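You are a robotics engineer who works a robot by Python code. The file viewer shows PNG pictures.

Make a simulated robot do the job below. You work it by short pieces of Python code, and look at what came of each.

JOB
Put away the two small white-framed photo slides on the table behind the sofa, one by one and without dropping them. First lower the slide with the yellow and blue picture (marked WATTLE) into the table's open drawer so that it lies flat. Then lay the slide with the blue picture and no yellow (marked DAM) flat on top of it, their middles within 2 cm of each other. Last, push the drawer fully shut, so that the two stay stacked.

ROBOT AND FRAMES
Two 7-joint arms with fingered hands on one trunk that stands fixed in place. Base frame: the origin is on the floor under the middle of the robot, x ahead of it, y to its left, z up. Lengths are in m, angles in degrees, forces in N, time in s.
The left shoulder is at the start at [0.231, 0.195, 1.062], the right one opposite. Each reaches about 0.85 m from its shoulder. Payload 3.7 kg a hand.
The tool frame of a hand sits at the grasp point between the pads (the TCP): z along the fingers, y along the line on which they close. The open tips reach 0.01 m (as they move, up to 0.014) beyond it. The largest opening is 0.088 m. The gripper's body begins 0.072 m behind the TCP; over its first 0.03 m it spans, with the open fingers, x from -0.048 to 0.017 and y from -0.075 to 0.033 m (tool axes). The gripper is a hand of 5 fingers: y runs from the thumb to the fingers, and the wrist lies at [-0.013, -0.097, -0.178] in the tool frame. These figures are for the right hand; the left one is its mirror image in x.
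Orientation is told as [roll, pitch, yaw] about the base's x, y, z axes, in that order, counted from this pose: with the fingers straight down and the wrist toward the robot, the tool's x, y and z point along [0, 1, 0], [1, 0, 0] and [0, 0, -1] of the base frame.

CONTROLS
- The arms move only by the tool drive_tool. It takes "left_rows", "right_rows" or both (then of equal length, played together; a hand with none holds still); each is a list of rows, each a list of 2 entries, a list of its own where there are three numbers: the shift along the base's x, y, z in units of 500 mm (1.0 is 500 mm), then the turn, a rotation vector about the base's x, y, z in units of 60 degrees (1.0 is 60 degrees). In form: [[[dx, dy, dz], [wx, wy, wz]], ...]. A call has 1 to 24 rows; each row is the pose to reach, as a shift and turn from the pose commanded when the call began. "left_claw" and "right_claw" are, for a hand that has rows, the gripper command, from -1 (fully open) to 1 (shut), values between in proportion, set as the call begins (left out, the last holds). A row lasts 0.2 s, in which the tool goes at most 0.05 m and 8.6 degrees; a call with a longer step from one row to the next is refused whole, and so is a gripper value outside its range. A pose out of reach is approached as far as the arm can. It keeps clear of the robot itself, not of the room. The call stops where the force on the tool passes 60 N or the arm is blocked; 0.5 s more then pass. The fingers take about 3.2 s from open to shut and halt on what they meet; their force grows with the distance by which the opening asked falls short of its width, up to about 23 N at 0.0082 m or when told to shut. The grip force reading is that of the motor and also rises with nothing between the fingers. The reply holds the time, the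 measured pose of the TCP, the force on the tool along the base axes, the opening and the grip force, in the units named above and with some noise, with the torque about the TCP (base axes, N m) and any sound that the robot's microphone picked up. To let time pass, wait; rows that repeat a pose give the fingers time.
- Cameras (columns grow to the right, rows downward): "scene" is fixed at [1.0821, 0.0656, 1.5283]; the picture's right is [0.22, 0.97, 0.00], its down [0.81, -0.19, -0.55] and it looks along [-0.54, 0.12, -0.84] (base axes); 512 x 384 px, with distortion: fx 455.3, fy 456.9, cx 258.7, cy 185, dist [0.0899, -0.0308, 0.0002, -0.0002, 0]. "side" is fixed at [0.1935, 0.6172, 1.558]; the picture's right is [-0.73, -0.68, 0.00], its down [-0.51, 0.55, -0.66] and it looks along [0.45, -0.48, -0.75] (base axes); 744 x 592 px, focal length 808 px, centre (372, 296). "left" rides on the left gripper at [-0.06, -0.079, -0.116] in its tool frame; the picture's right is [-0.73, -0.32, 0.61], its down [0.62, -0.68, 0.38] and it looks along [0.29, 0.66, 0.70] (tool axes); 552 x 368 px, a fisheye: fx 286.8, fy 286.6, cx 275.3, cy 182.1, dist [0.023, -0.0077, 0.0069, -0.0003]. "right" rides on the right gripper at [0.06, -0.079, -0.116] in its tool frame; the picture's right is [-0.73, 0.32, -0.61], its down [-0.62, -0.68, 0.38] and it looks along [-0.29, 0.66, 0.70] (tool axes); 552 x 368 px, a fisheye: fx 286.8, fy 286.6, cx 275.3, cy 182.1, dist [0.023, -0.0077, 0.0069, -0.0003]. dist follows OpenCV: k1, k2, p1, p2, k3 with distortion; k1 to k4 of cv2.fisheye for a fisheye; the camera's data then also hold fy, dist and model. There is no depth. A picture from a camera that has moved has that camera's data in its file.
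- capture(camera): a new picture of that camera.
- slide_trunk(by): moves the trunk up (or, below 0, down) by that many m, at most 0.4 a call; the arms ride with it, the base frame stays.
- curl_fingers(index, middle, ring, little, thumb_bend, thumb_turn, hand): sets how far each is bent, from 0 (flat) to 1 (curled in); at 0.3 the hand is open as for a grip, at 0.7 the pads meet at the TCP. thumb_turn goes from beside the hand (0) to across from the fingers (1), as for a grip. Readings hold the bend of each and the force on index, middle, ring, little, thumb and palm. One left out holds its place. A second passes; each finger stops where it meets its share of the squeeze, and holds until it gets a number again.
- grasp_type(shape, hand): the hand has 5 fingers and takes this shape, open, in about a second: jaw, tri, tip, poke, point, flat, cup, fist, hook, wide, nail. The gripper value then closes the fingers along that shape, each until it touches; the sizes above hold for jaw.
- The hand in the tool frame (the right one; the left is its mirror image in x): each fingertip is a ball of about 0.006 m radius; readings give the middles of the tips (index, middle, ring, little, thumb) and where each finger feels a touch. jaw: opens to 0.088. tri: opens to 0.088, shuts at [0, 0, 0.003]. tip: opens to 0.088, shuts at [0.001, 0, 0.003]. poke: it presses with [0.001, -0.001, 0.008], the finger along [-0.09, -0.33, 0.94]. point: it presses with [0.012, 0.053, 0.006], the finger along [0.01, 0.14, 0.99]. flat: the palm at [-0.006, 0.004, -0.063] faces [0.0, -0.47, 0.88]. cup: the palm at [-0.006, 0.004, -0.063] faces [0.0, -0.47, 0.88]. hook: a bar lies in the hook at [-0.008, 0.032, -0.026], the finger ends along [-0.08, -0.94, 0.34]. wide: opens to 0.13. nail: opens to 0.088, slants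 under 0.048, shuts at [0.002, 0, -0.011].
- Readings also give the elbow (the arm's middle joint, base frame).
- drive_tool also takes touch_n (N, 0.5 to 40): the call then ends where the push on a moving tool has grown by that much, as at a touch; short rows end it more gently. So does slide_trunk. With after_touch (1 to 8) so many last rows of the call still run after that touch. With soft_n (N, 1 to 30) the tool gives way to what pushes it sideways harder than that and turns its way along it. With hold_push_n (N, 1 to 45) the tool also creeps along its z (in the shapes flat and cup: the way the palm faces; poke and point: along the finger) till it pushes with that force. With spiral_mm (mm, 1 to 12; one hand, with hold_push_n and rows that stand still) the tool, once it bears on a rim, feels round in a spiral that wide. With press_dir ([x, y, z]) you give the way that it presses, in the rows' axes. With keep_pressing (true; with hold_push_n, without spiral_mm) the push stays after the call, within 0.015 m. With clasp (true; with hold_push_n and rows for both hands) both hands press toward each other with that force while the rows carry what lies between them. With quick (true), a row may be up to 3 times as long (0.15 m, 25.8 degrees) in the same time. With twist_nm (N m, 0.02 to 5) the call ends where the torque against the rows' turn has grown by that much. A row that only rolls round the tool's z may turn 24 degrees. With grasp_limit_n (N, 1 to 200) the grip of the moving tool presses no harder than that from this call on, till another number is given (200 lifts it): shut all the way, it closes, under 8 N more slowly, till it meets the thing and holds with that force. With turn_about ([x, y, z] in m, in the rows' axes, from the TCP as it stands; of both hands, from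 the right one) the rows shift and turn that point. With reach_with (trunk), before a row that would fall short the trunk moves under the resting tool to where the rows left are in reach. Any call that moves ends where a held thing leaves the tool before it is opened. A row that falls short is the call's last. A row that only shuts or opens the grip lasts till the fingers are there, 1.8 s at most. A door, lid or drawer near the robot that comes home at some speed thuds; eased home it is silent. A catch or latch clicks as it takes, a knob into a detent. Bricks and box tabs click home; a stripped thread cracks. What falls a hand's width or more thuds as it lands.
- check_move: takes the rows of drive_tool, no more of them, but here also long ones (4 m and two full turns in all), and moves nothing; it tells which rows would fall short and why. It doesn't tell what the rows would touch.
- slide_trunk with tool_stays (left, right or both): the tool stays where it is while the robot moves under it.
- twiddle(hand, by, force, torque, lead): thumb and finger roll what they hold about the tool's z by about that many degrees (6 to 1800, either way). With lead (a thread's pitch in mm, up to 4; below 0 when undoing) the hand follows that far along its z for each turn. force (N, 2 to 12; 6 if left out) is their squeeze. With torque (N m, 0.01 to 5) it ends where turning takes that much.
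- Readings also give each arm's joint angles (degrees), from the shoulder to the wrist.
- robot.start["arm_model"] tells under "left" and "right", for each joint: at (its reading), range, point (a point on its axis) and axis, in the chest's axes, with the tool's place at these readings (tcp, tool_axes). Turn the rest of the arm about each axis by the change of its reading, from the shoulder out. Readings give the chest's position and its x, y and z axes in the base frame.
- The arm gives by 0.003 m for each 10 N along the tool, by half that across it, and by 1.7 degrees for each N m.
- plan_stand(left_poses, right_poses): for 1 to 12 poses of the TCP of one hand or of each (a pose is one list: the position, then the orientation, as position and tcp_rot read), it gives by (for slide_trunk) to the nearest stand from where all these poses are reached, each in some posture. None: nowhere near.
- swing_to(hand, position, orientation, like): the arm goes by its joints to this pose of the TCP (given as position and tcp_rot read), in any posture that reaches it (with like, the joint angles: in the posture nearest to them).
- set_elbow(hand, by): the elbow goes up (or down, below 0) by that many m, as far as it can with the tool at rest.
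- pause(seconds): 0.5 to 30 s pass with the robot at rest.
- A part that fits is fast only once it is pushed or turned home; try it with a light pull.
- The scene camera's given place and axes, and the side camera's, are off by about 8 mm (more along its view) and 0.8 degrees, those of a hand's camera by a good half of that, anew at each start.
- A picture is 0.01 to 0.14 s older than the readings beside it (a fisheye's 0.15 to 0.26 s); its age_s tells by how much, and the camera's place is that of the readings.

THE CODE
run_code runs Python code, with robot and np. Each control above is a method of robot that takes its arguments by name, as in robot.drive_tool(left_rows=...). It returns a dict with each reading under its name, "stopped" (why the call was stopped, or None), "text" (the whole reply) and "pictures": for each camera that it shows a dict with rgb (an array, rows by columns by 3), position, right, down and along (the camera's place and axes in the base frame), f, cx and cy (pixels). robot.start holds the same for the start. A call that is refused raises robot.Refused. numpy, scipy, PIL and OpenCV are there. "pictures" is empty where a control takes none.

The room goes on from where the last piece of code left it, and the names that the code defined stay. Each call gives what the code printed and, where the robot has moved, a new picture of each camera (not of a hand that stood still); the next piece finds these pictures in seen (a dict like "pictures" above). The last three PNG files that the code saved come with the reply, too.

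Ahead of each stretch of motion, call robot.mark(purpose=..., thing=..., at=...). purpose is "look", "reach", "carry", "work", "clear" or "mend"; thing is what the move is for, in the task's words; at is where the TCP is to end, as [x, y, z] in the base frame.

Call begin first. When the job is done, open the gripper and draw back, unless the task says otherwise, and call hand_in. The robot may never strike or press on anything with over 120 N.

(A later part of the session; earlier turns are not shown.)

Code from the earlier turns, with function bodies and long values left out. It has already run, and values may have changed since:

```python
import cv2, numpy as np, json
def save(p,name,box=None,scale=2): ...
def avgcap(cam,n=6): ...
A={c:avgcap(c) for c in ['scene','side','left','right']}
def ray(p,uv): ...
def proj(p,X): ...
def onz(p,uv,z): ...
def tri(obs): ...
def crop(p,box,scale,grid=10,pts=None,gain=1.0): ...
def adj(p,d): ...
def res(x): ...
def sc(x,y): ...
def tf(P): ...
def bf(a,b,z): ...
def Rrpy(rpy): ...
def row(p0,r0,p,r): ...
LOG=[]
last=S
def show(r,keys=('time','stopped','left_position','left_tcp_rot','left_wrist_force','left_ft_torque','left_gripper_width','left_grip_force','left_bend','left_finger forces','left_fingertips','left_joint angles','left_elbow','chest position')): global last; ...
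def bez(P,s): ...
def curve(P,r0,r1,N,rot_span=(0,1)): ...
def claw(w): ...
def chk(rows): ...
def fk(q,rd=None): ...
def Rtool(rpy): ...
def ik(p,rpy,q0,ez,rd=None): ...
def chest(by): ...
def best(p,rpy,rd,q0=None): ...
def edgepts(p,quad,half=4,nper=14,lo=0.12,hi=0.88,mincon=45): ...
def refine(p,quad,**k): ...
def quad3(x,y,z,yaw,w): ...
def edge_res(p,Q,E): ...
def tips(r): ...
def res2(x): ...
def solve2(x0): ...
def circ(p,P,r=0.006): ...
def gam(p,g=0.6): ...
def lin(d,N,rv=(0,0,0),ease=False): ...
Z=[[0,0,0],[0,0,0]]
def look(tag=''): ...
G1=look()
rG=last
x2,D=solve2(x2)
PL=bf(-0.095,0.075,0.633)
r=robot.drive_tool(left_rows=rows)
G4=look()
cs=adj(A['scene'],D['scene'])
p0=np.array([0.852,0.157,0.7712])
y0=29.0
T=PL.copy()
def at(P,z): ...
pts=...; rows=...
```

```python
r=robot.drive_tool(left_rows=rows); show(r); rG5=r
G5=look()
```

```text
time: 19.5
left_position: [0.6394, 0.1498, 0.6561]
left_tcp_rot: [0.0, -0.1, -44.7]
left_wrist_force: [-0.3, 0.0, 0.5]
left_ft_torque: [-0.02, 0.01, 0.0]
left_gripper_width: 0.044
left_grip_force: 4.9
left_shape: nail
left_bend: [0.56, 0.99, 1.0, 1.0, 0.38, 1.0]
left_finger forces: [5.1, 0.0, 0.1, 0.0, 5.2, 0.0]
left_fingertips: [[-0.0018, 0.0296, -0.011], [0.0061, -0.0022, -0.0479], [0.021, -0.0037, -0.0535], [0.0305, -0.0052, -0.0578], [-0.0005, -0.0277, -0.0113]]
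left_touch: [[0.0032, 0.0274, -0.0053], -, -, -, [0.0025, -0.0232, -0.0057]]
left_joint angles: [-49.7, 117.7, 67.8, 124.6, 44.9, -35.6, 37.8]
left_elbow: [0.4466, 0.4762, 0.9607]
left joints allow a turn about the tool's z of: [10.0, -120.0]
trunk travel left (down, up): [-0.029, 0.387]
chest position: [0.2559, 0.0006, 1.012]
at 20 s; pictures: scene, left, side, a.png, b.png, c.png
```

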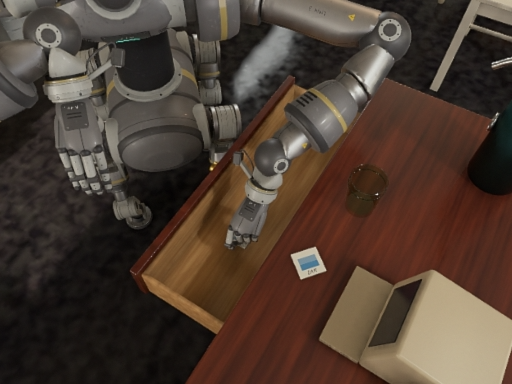

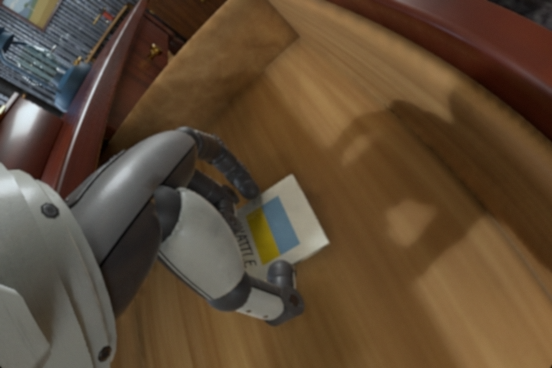

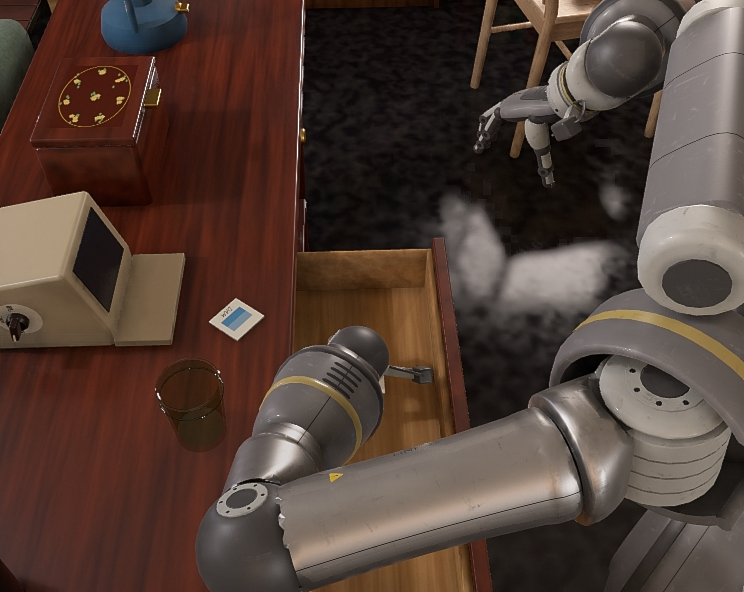

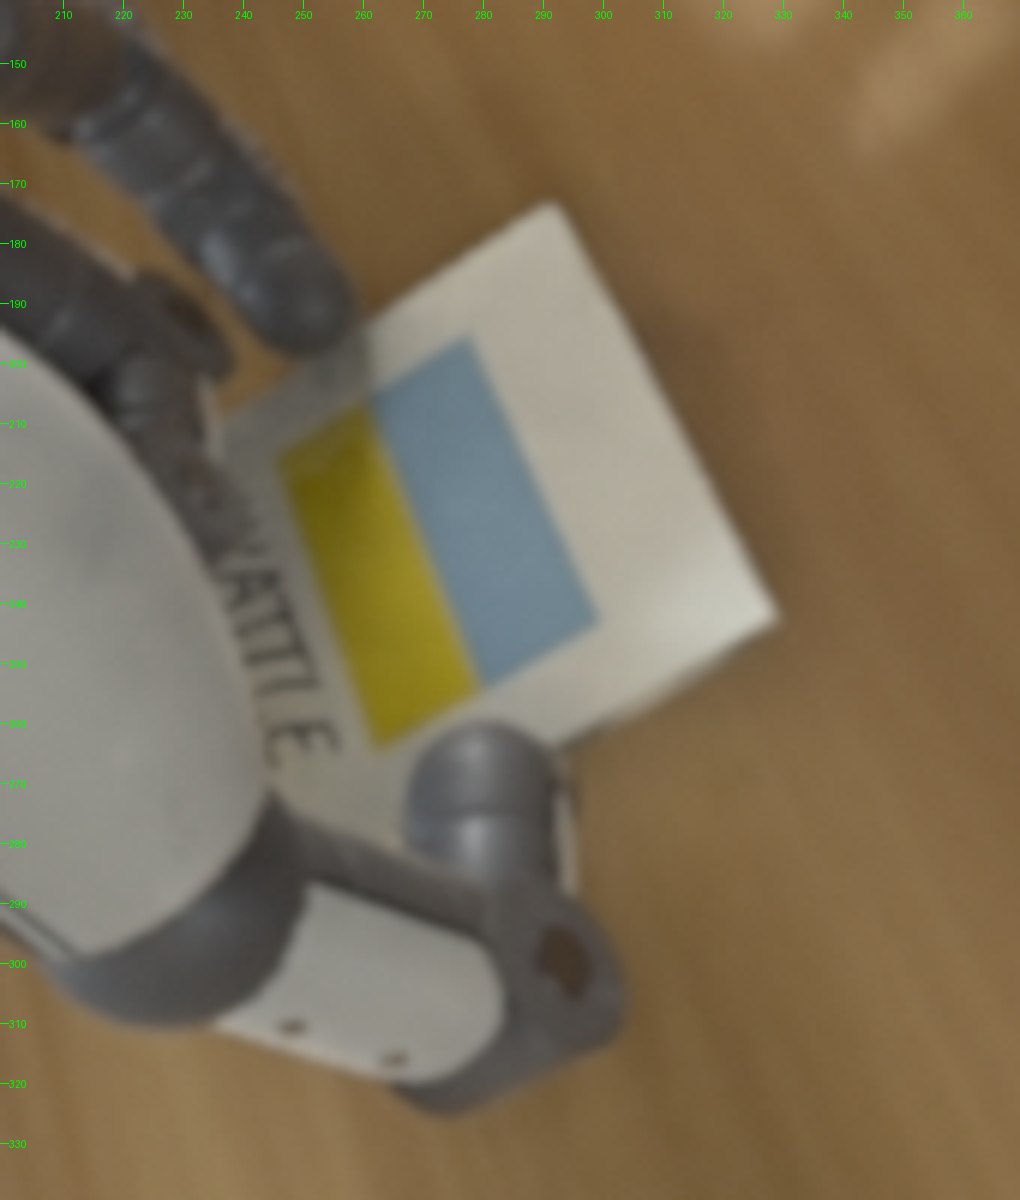

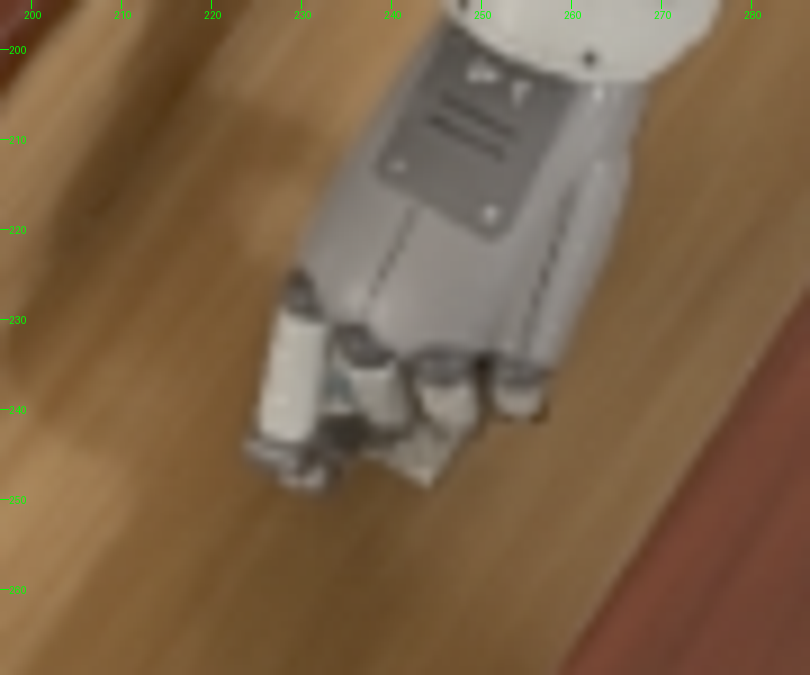

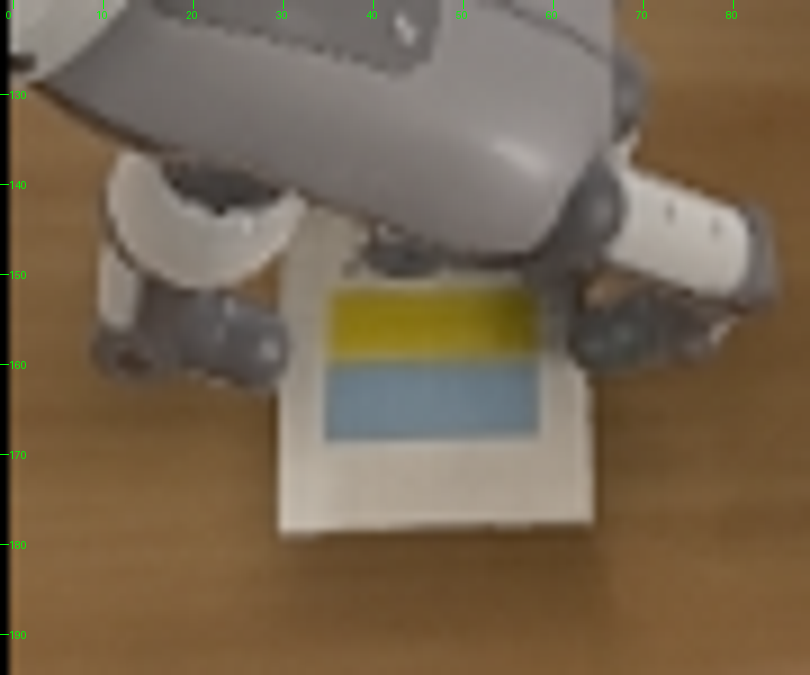

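```python
Xf,rr=tri([(adj(G5['left'],D['left']),(298.5,37)),(adj(A['side'],D['side']),(424,286.3)),(adj(A['left'],D['left']),(498,53.7))]); print(Xf,tf(Xf),rr)
r=robot.drive_tool(left_rows=lin([0,0,-0.034],17),touch_n=1.5); show(r); rG6=r
G6=look()
```

```text
[ 0.7162 -0.064   0.6211] [-0.1915 -0.1308  0.6211] [array([ 1.7, -1.5]), array([-0.4, -0.7]), array([-0.8,  0.5])]
time: 23.1
left_position: [0.639, 0.1501, 0.6307]
left_tcp_rot: [0.0, -0.1, -44.7]
left_wrist_force: [0.0, 0.2, 0.4]
left_ft_torque: [0.01, 0.05, -0.04]
left_gripper_width: 0.044
left_grip_force: 5.0
left_shape: nail
left_bend: [0.56, 0.99, 1.0, 1.0, 0.38, 1.0]
left_finger forces: [6.1, 0.0, 0.1, 0.0, 5.7, 0.0]
left_fingertips: [[-0.0018, 0.0296, -0.011], [0.0061, -0.0022, -0.0479], [0.021, -0.0037, -0.0535], [0.0305, -0.0052, -0.0578], [-0.0005, -0.0277, -0.0113]]
left_touch: [[0.0024, 0.0271, -0.0056], -, -, -, [0.0018, -0.023, -0.0053]]
left_joint angles: [-49.5, 120.3, 62.7, 122.0, 38.4, -32.2, 43.7]
left_elbow: [0.4568, 0.4681, 0.9572]
left joints allow a turn about the tool's z of: [20.0, -120.0]
trunk travel left (down, up): [-0.029, 0.386]
chest position: [0.2556, 0.0006, 1.0124]
stopped in row 16 (left hand): the force on the tool changed by as much as was asked; the commanded pose now lies on the row's line, as far along as the tool got
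at 23 s; pictures: scene, left, side, a.png, b.png, c.png
```

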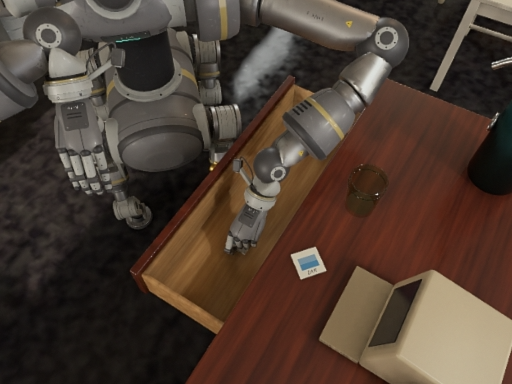

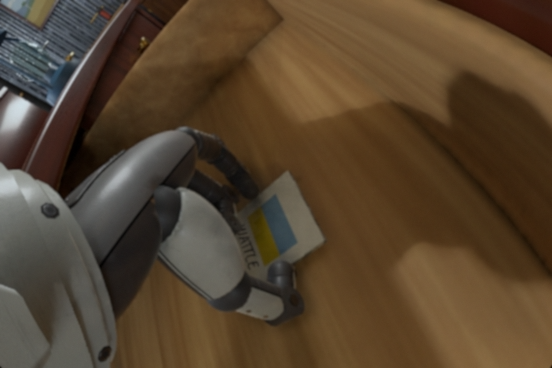

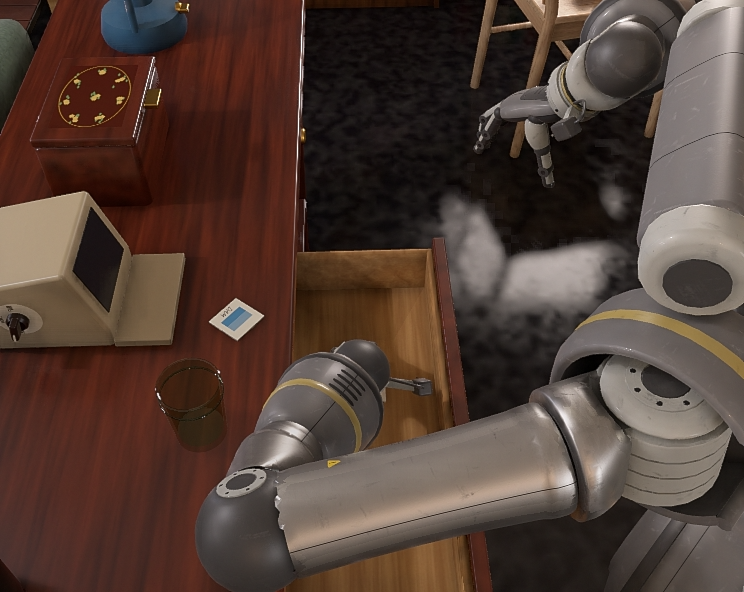

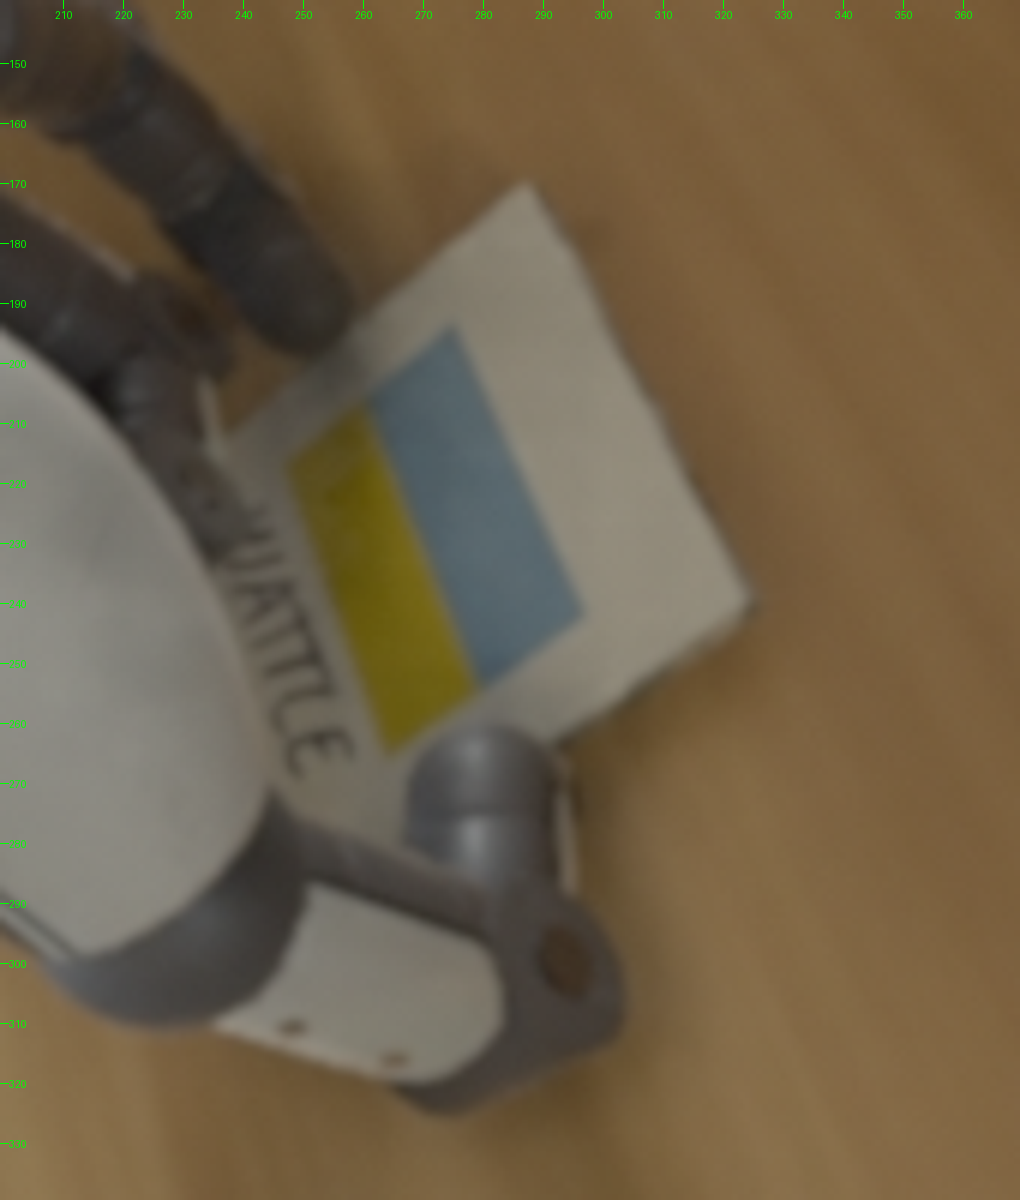

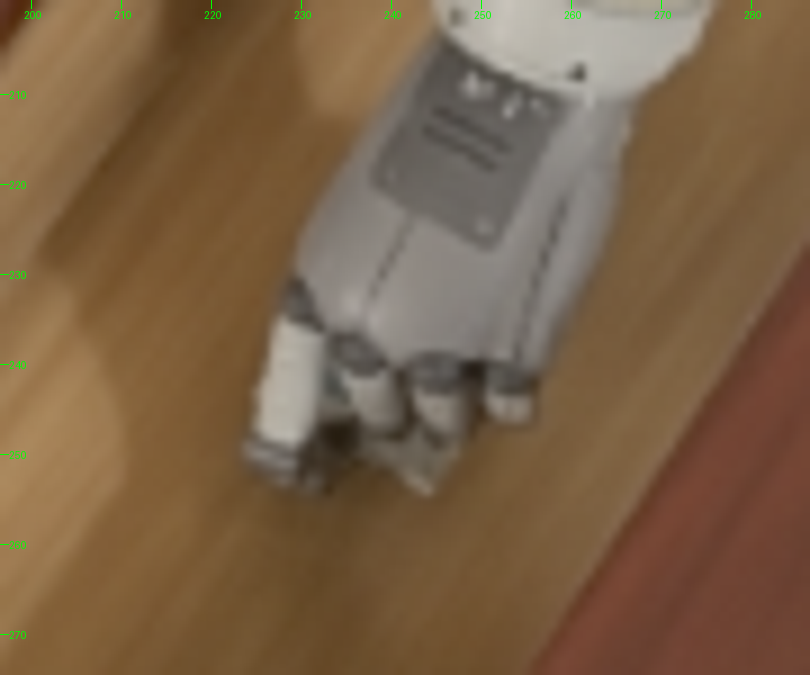

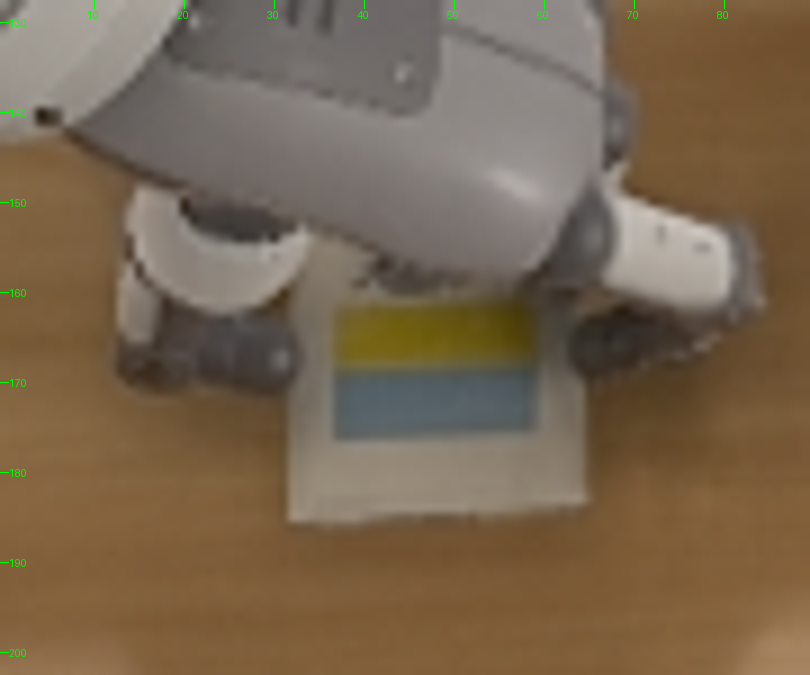

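```python
robot.mark(purpose='clear',thing='slide with the yellow and blue picture (WATTLE)',at=[0.639,0.150,0.64])
rows=[[[0,0,h/0.5],[0,0,0]] for h in (0,0.0003,0.0006,0.001)]
r=robot.drive_tool(left_rows=rows,left_claw=claw(0.0505)); show(r); rG7=r
G7=look()
```

```text
time: 24.9
left_position: [0.6378, 0.1486, 0.6328]
left_tcp_rot: [0.0, -0.3, -44.7]
left_wrist_force: [-1.2, 0.9, 2.8]
left_ft_torque: [-0.1, -0.05, -0.02]
left_gripper_width: 0.0502
left_grip_force: 0.1
left_shape: nail
left_bend: [0.52, 0.99, 1.0, 1.0, 0.38, 1.0]
left_finger forces: [3.3, 0.1, 0.0, 0.0, 0.0, 0.0]
left_fingertips: [[-0.001, 0.0317, -0.0085], [0.0061, -0.0022, -0.0479], [0.021, -0.0037, -0.0535], [0.0305, -0.0052, -0.0578], [-0.0003, -0.0299, -0.0105]]
left_touch: [[-0.0025, 0.0305, -0.0007], -, -, -, -]
left_joint angles: [-49.4, 120.1, 62.8, 122.1, 38.4, -32.1, 43.7]
left_elbow: [0.4578, 0.4721, 0.9586]
left joints allow a turn about the tool's z of: [20.0, -120.0]
trunk travel left (down, up): [-0.029, 0.386]
chest position: [0.2554, 0.0006, 1.0125]
at 25 s; pictures: scene, left, side, a.png, b.png, c.png
```

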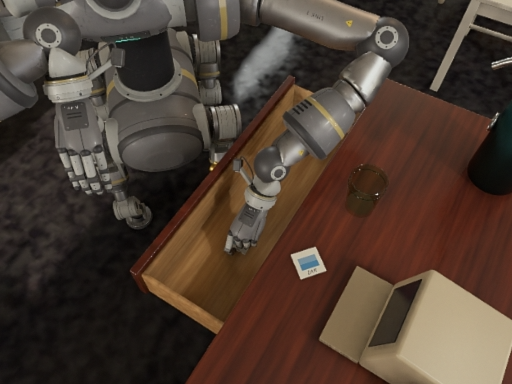

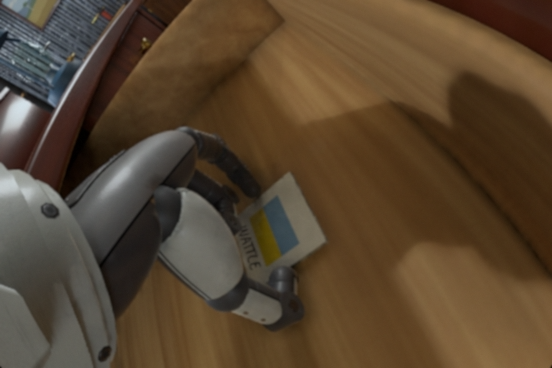

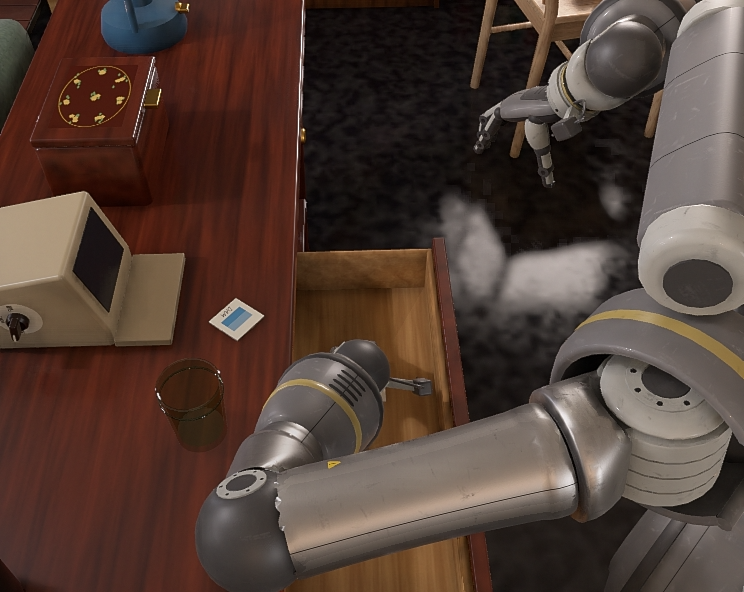

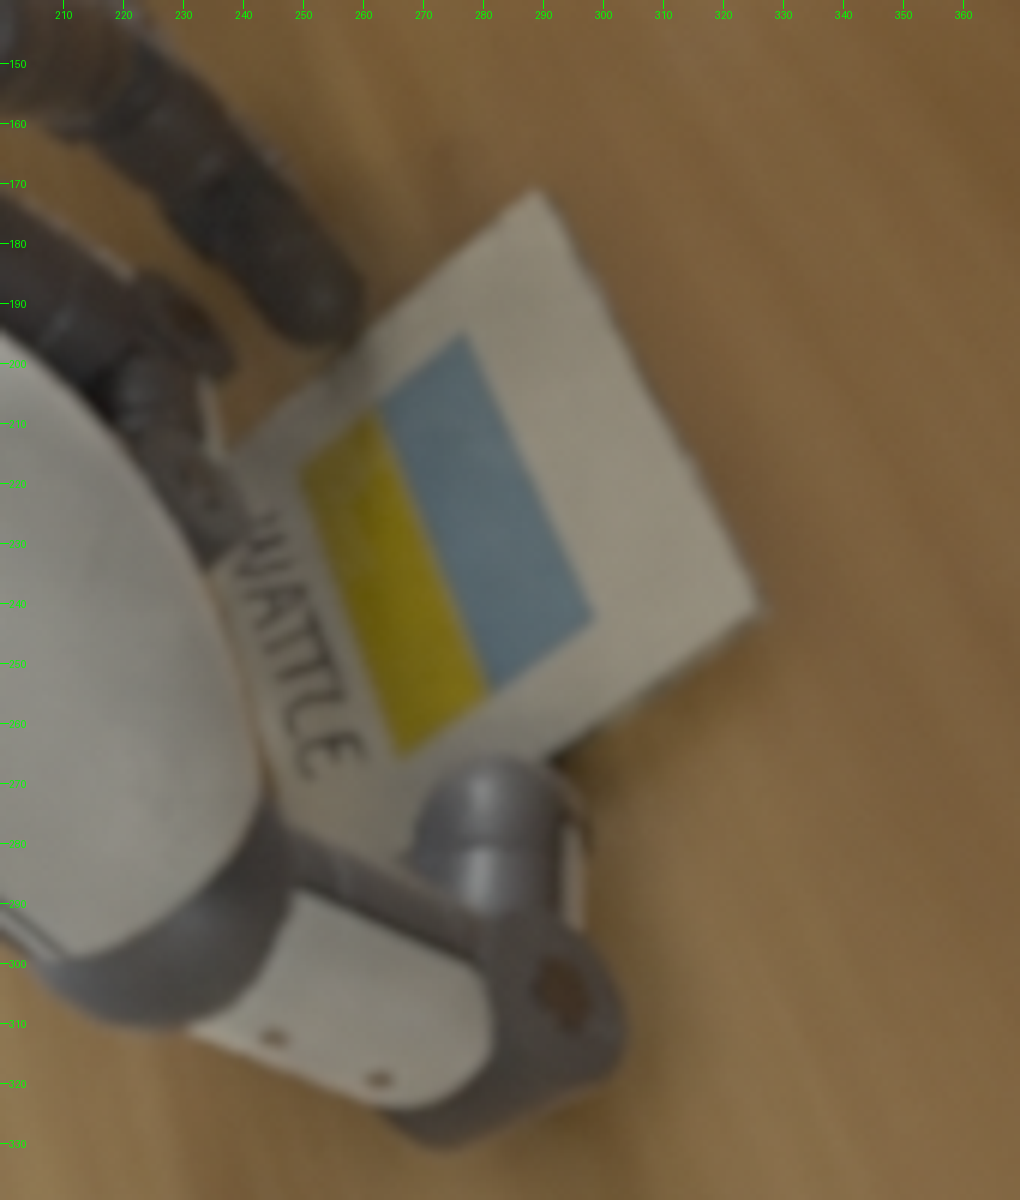

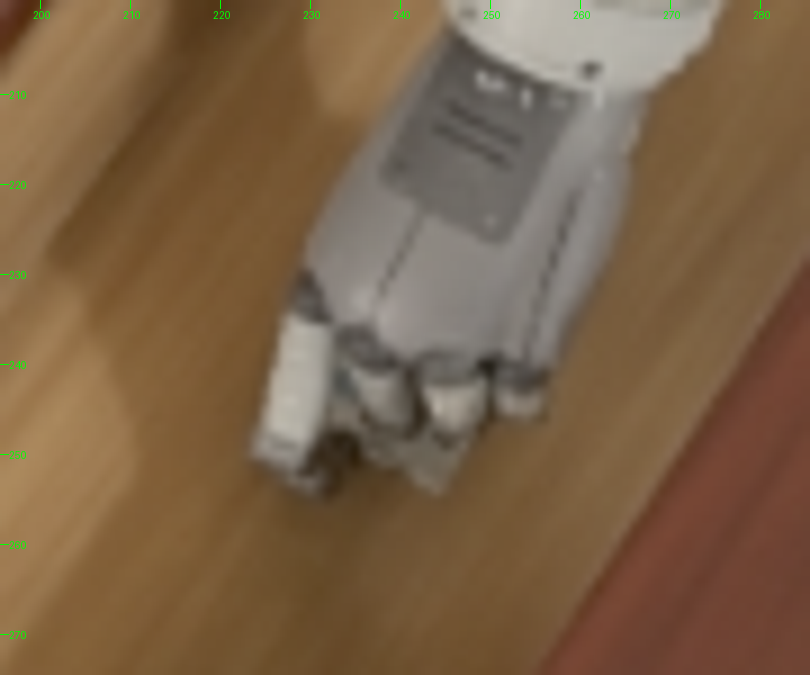

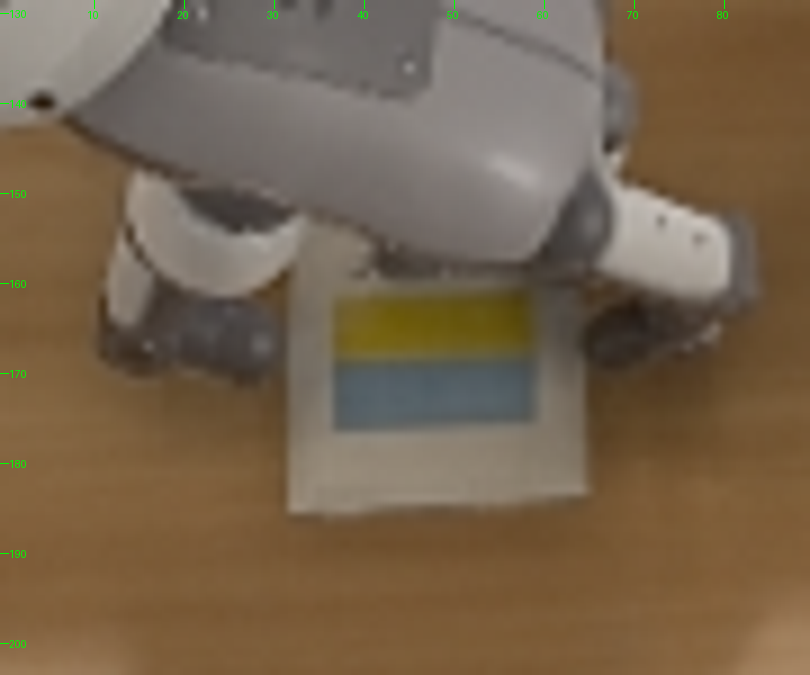

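```python
p0=np.array([0.6387,0.1496,0.6325]); y0=-44.8
T=np.array([0.7738,0.2474,0.769]); yD=5.9
rows,pts=curve([p0,at(p0,0.74),at(p0,0.84),at(p0,0.84),at(T,0.86),at(T,0.81),T],[0,0,y0],[0,0,yD],18,rot_span=(0.3,0.95))
for q,w in zip(pts,rows): print(tf(q),round(y0+w[1][2]*60,1))
t=robot.check_move(left_rows=rows+[row(p0,[0,0,y0],at(T,0.755),[0,0,yD])])['text'].split('\n')[0];print(t)
if 'every row is in reach' in t:
    robot.mark(purpose='reach',thing='slide with the blue picture and no yellow (DAM)',at=[0.7738,0.2474,0.757])
    r=robot.drive_tool(left_rows=rows); show(r); rG8=r
    G8=look()
```

```text
[-0.0949  0.0749  0.6353] -44.8
[-0.0949  0.0749  0.6436] -44.8
[-0.0949  0.0749  0.6571] -44.8
[-0.0949  0.0749  0.6754] -44.8
[-0.0947  0.0748  0.698 ] -44.8
[-0.0939  0.0747  0.7242] -44.8
[-0.0914  0.0743  0.753 ] -42.5
[-0.0845  0.0732  0.783 ] -36.0
[-0.0685  0.0706  0.8101] -29.2
[-0.0421  0.0663  0.8269] -22.4
[-0.0123  0.0615  0.8326] -15.9
[0.0162 0.0569 0.8307] -9.7
[0.0407 0.0529 0.8227] -4.1
[0.0585 0.0501 0.8093] 0.7
[0.0672 0.0487 0.7933] 4.6
[0.0694 0.0483 0.7801] 5.9
[0.0697 0.0482 0.7718] 5.9
[0.0697 0.0482 0.769 ] 5.9
every row is in reach
time: 28.8
left_position: [0.7748, 0.2465, 0.7679]
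left_tcp_rot: [0.1, 0.2, 5.7]
left_wrist_force: [1.5, -0.5, 0.1]
left_ft_torque: [0.02, 0.0, 0.03]
left_gripper_width: 0.0502
left_grip_force: 0.0
left_shape: nail
left_bend: [0.52, 0.93, 0.95, 0.96, 0.38, 1.0]
left_finger forces: [0.0, 0.1, 0.0, 0.0, 0.0, 0.0]
left_fingertips: [[0.0008, 0.0307, -0.0088], [0.007, -0.0037, -0.0406], [0.0208, -0.006, -0.0461], [0.0299, -0.0076, -0.0517], [-0.0009, -0.0321, -0.0103]]
left_joint angles: [-29.7, 121.8, 66.9, 110.6, 54.8, -58.6, 71.4]
left_elbow: [0.4676, 0.4618, 1.0207]
left joints allow a turn about the tool's z of: [150.0, -100.0]
trunk travel left (down, up): [-0.029, 0.386]
chest position: [0.2557, 0.0006, 1.0122]
at 29 s; pictures: scene, left, side, a.png, b.png, c.png
```

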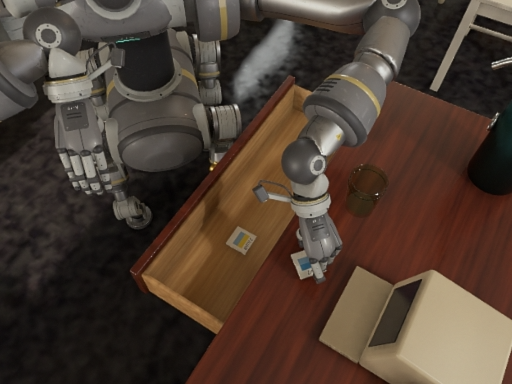

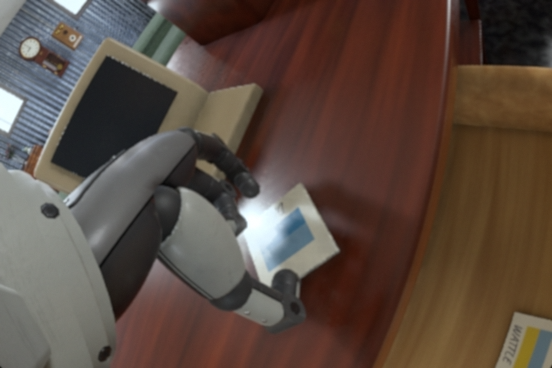

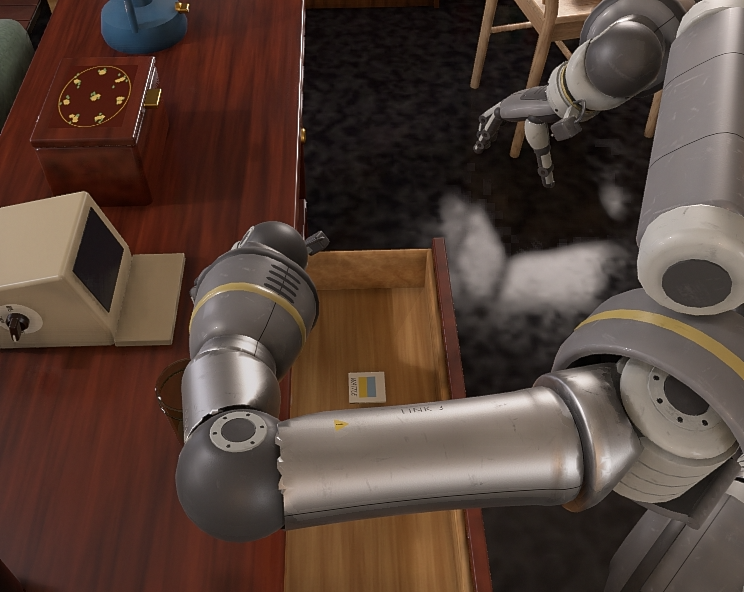

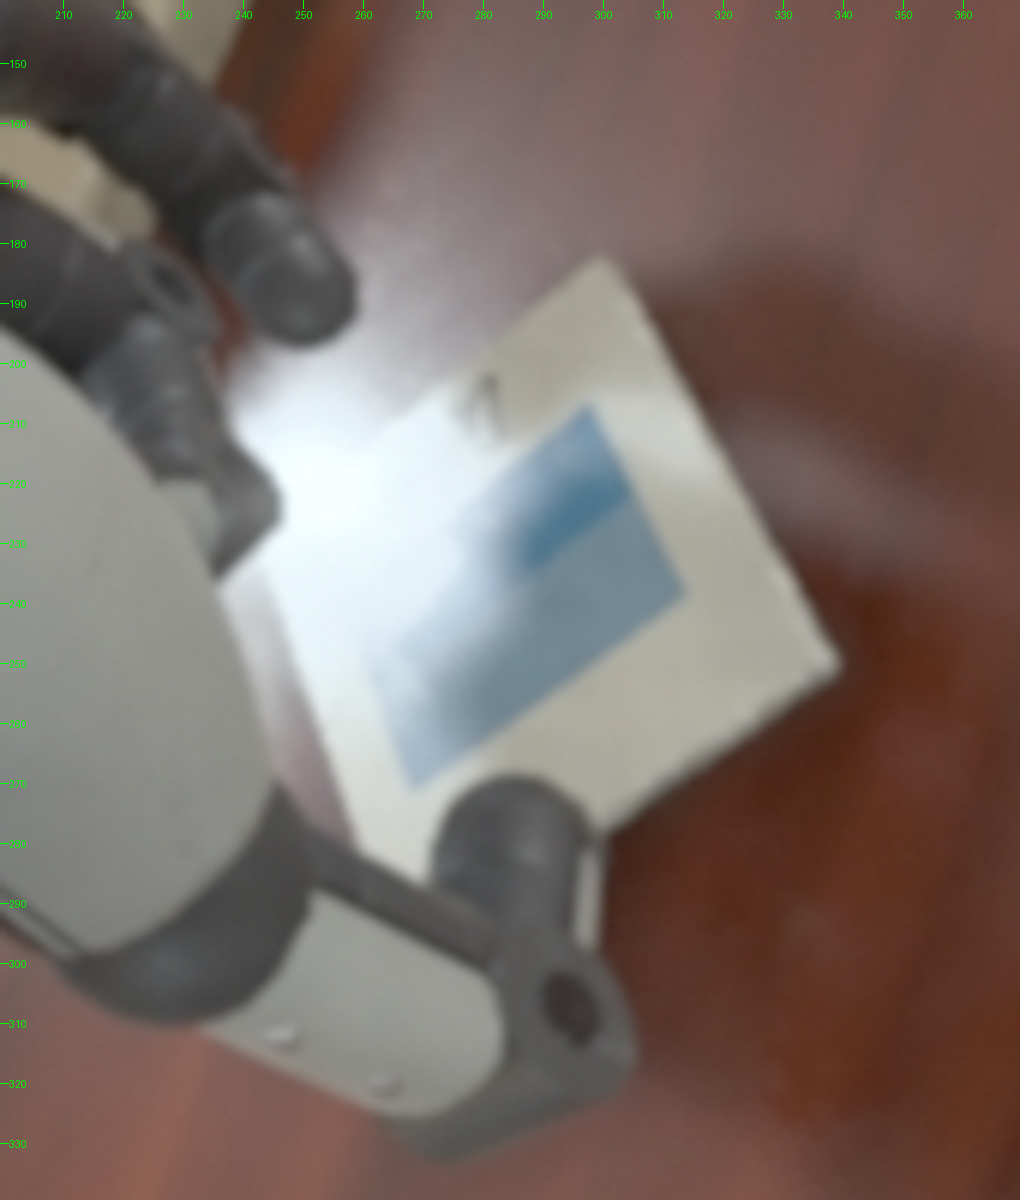

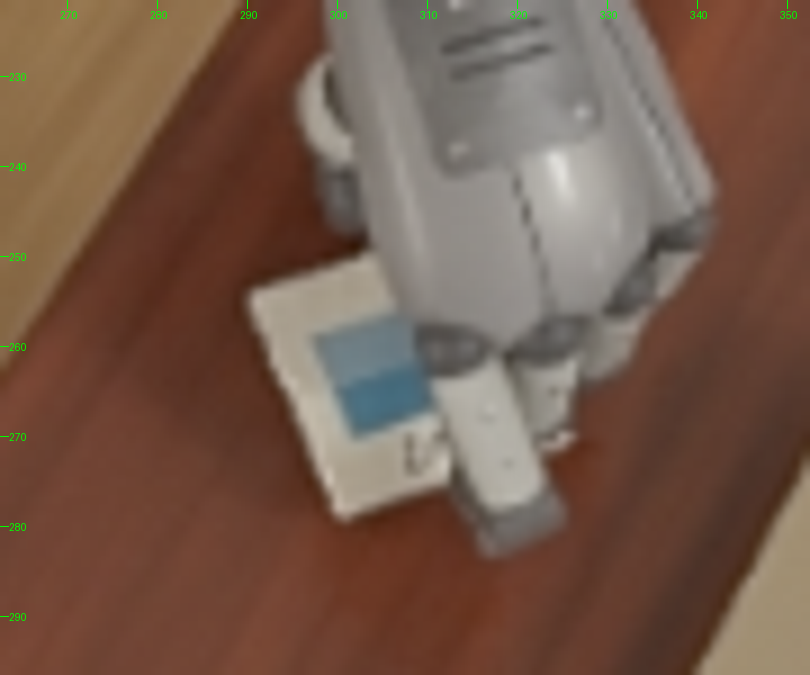

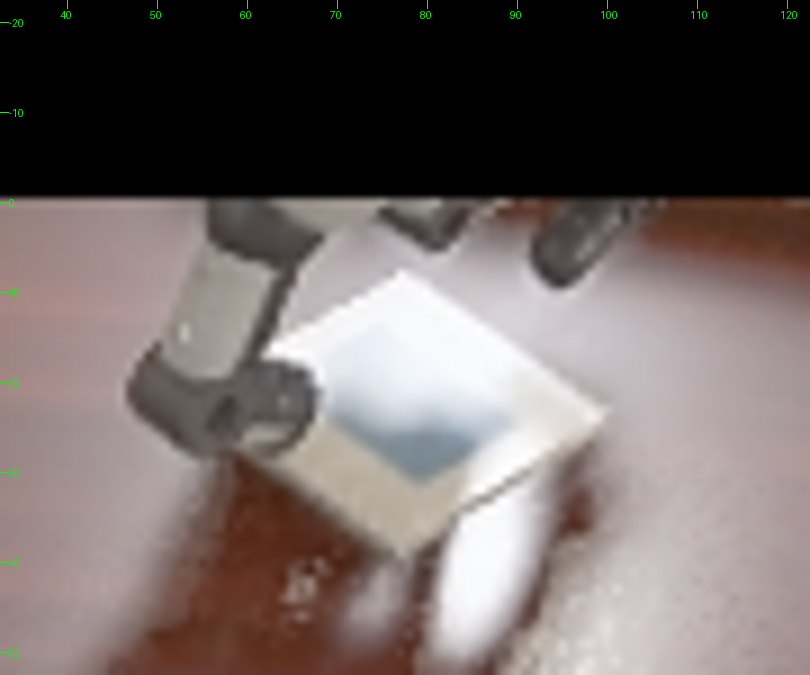

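```python
def toolcam(p):
    q=dict(p); Rt=Rtool(rG['left_tcp_rot']); g=G1['left']
    q['position']=np.array([-0.06,-0.079,-0.116])
    for k in ['right','down','along']: q[k]=g[k]@Rt
    return adj(q,D['left'])
tc=toolcam(G8['left'])
def intool(c1,c2,z):
    a=onz(tc,c1,z);b=onz(tc,c2,z); d=a-b; L=np.linalg.norm(d); d/=L
    return np.round((a+b)/2+0.025*np.array([d[1],-d[0],0]),4),round(L,4),round(np.degrees(np.arctan2(d[0],d[1])),1)
print('H ',intool((302.5,181.5),(342,249.5),0.7688-0.7625))
print('G2',intool((290,174),(329,244.3),0.7567-0.7625))
print('G3',intool((286.8,170),(326.8,239.7),0.7567-0.7633))
print('now',intool((300,181.8),(339.6,249.8),0.7679-0.7625))
Gs=avgcap('side',3)
crop(G8['scene'],(215,215,270,265),12).save('a.png'); crop(Gs,(335,360,400,415),11).save('b.png'); crop(G8['right'],(15,135,85,200),10).save('c.png')
```

```text
H  (array([-0.0019, -0.0028,  0.0063]), np.float64(0.0493), np.float64(1.0))
G2 (array([-0.0011, -0.0023, -0.0058]), np.float64(0.0486), np.float64(0.9))
G3 (array([-0.0011,  0.    , -0.0066]), np.float64(0.0495), np.float64(1.6))
now (array([-0.0009, -0.0027,  0.0054]), np.float64(0.0493), np.float64(1.3))
at 29 s; pictures: a.png, b.png, c.png
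```

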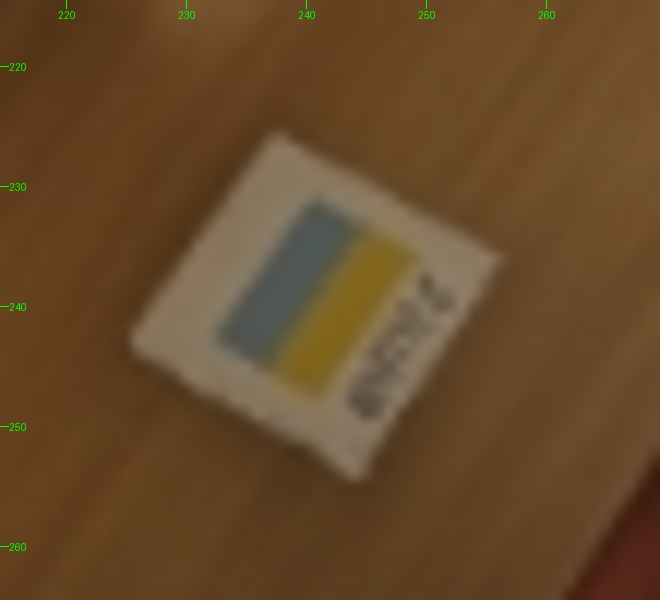

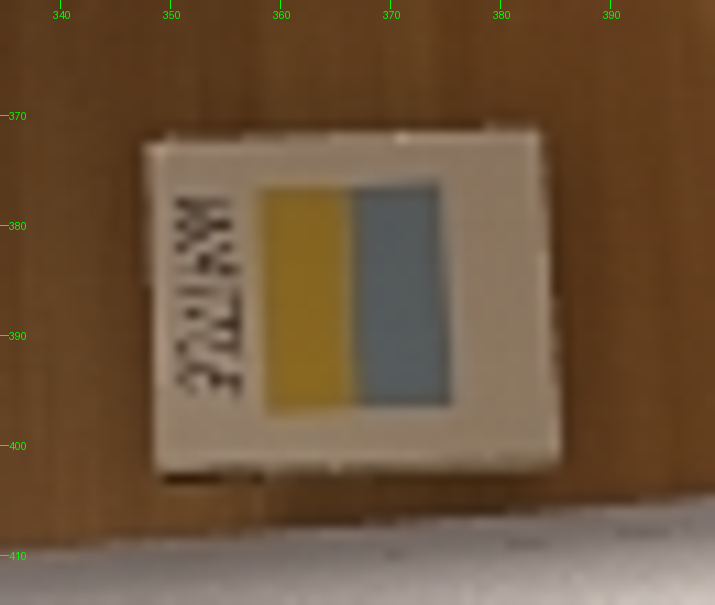

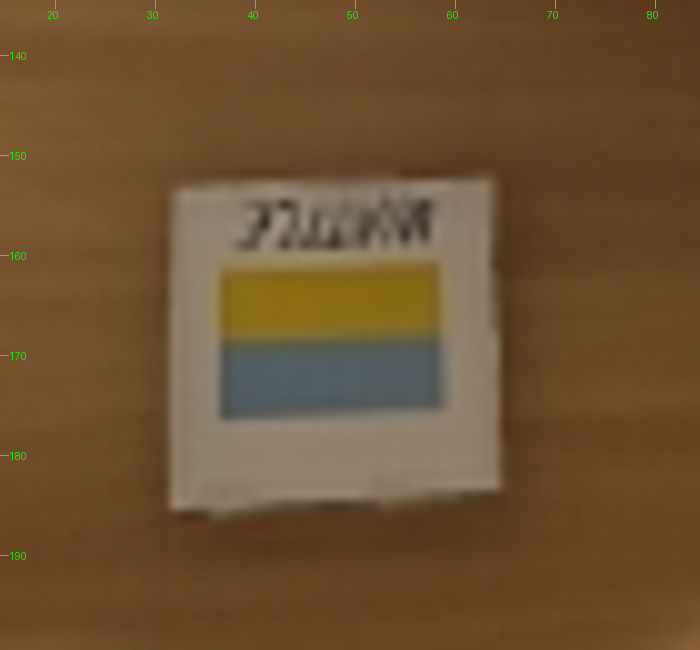

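```python
ks=['time','stopped','left_position','left_wrist_force','left_gripper_width','left_grip_force','left_finger forces','left_touch']
def brief(r):
    global last
    last=r; LOG.append(r); print({k:r.get(k) for k in ks})
r=robot.drive_tool(left_rows=lin([-0.0018,-0.0002,-0.0095],4,ease=True)); brief(r)
r=robot.drive_tool(left_rows=[Z]*6,hold_push_n=3); brief(r)
ff=r['left_finger forces']
if ff[0]+ff[4]>1.8 and min(ff[0],ff[4])>0.3 and r['left_position'][2]<0.7585:
    r=robot.drive_tool(left_rows=[Z]*4,left_claw=1,grasp_limit_n=5,hold_push_n=3); show(r)
rG9=r
G9=look()
```

```text
{'time': 30.0, 'stopped': None, 'left_position': [0.7723, 0.2467, 0.7584], 'left_wrist_force': [0.4, -0.8, -0.1], 'left_gripper_width': 0.0502, 'left_grip_force': 0.1, 'left_finger forces': [0.0, 0.0, 0.1, 0.1, 0.0, 0.0], 'left_touch': None}
{'time': 31.3, 'stopped': None, 'left_position': [0.7724, 0.2471, 0.7581], 'left_wrist_force': [-0.3, 0.1, 4.1], 'left_gripper_width': 0.05, 'left_grip_force': 0.0, 'left_finger forces': [2.4, 0.0, 0.0, 0.0, 1.6, 0.0], 'left_touch': [[-0.0031, 0.0303, -0.0032], None, None, None, [0.0028, -0.0295, -0.0036]]}
time: 33.0
left_position: [0.7722, 0.2463, 0.757]
left_tcp_rot: [0.0, 0.1, 5.5]
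left_wrist_force: [-1.1, -0.4, 3.3]
left_mean force: [-0.99, 0.02, 3.22]
left_ft_torque: [-0.03, 0.02, 0.0]
left_gripper_width: 0.043
left_grip_force: 5.1
left_shape: nail
left_bend: [0.57, 0.99, 1.0, 1.0, 0.38, 1.0]
left_finger forces: [6.0, 0.0, 0.0, 0.0, 6.8, 0.1]
left_fingertips: [[0.0005, 0.0283, -0.0112], [0.0075, -0.0023, -0.0472], [0.0208, -0.0064, -0.052], [0.0299, -0.0063, -0.0566], [0.0, -0.0279, -0.0113]]
left_touch: [[0.0023, 0.0251, -0.0064], -, -, -, [0.0016, -0.0255, -0.0049]]
left_joint angles: [-30.9, 122.0, 66.2, 110.6, 53.1, -57.6, 72.7]
left_elbow: [0.4671, 0.4641, 1.0186]
left joints allow a turn about the tool's z of: [150.0, -100.0]
trunk travel left (down, up): [-0.029, 0.386]
chest position: [0.2554, 0.0005, 1.0123]
at 33 s; pictures: scene, left, side, a.png, b.png, c.png
```

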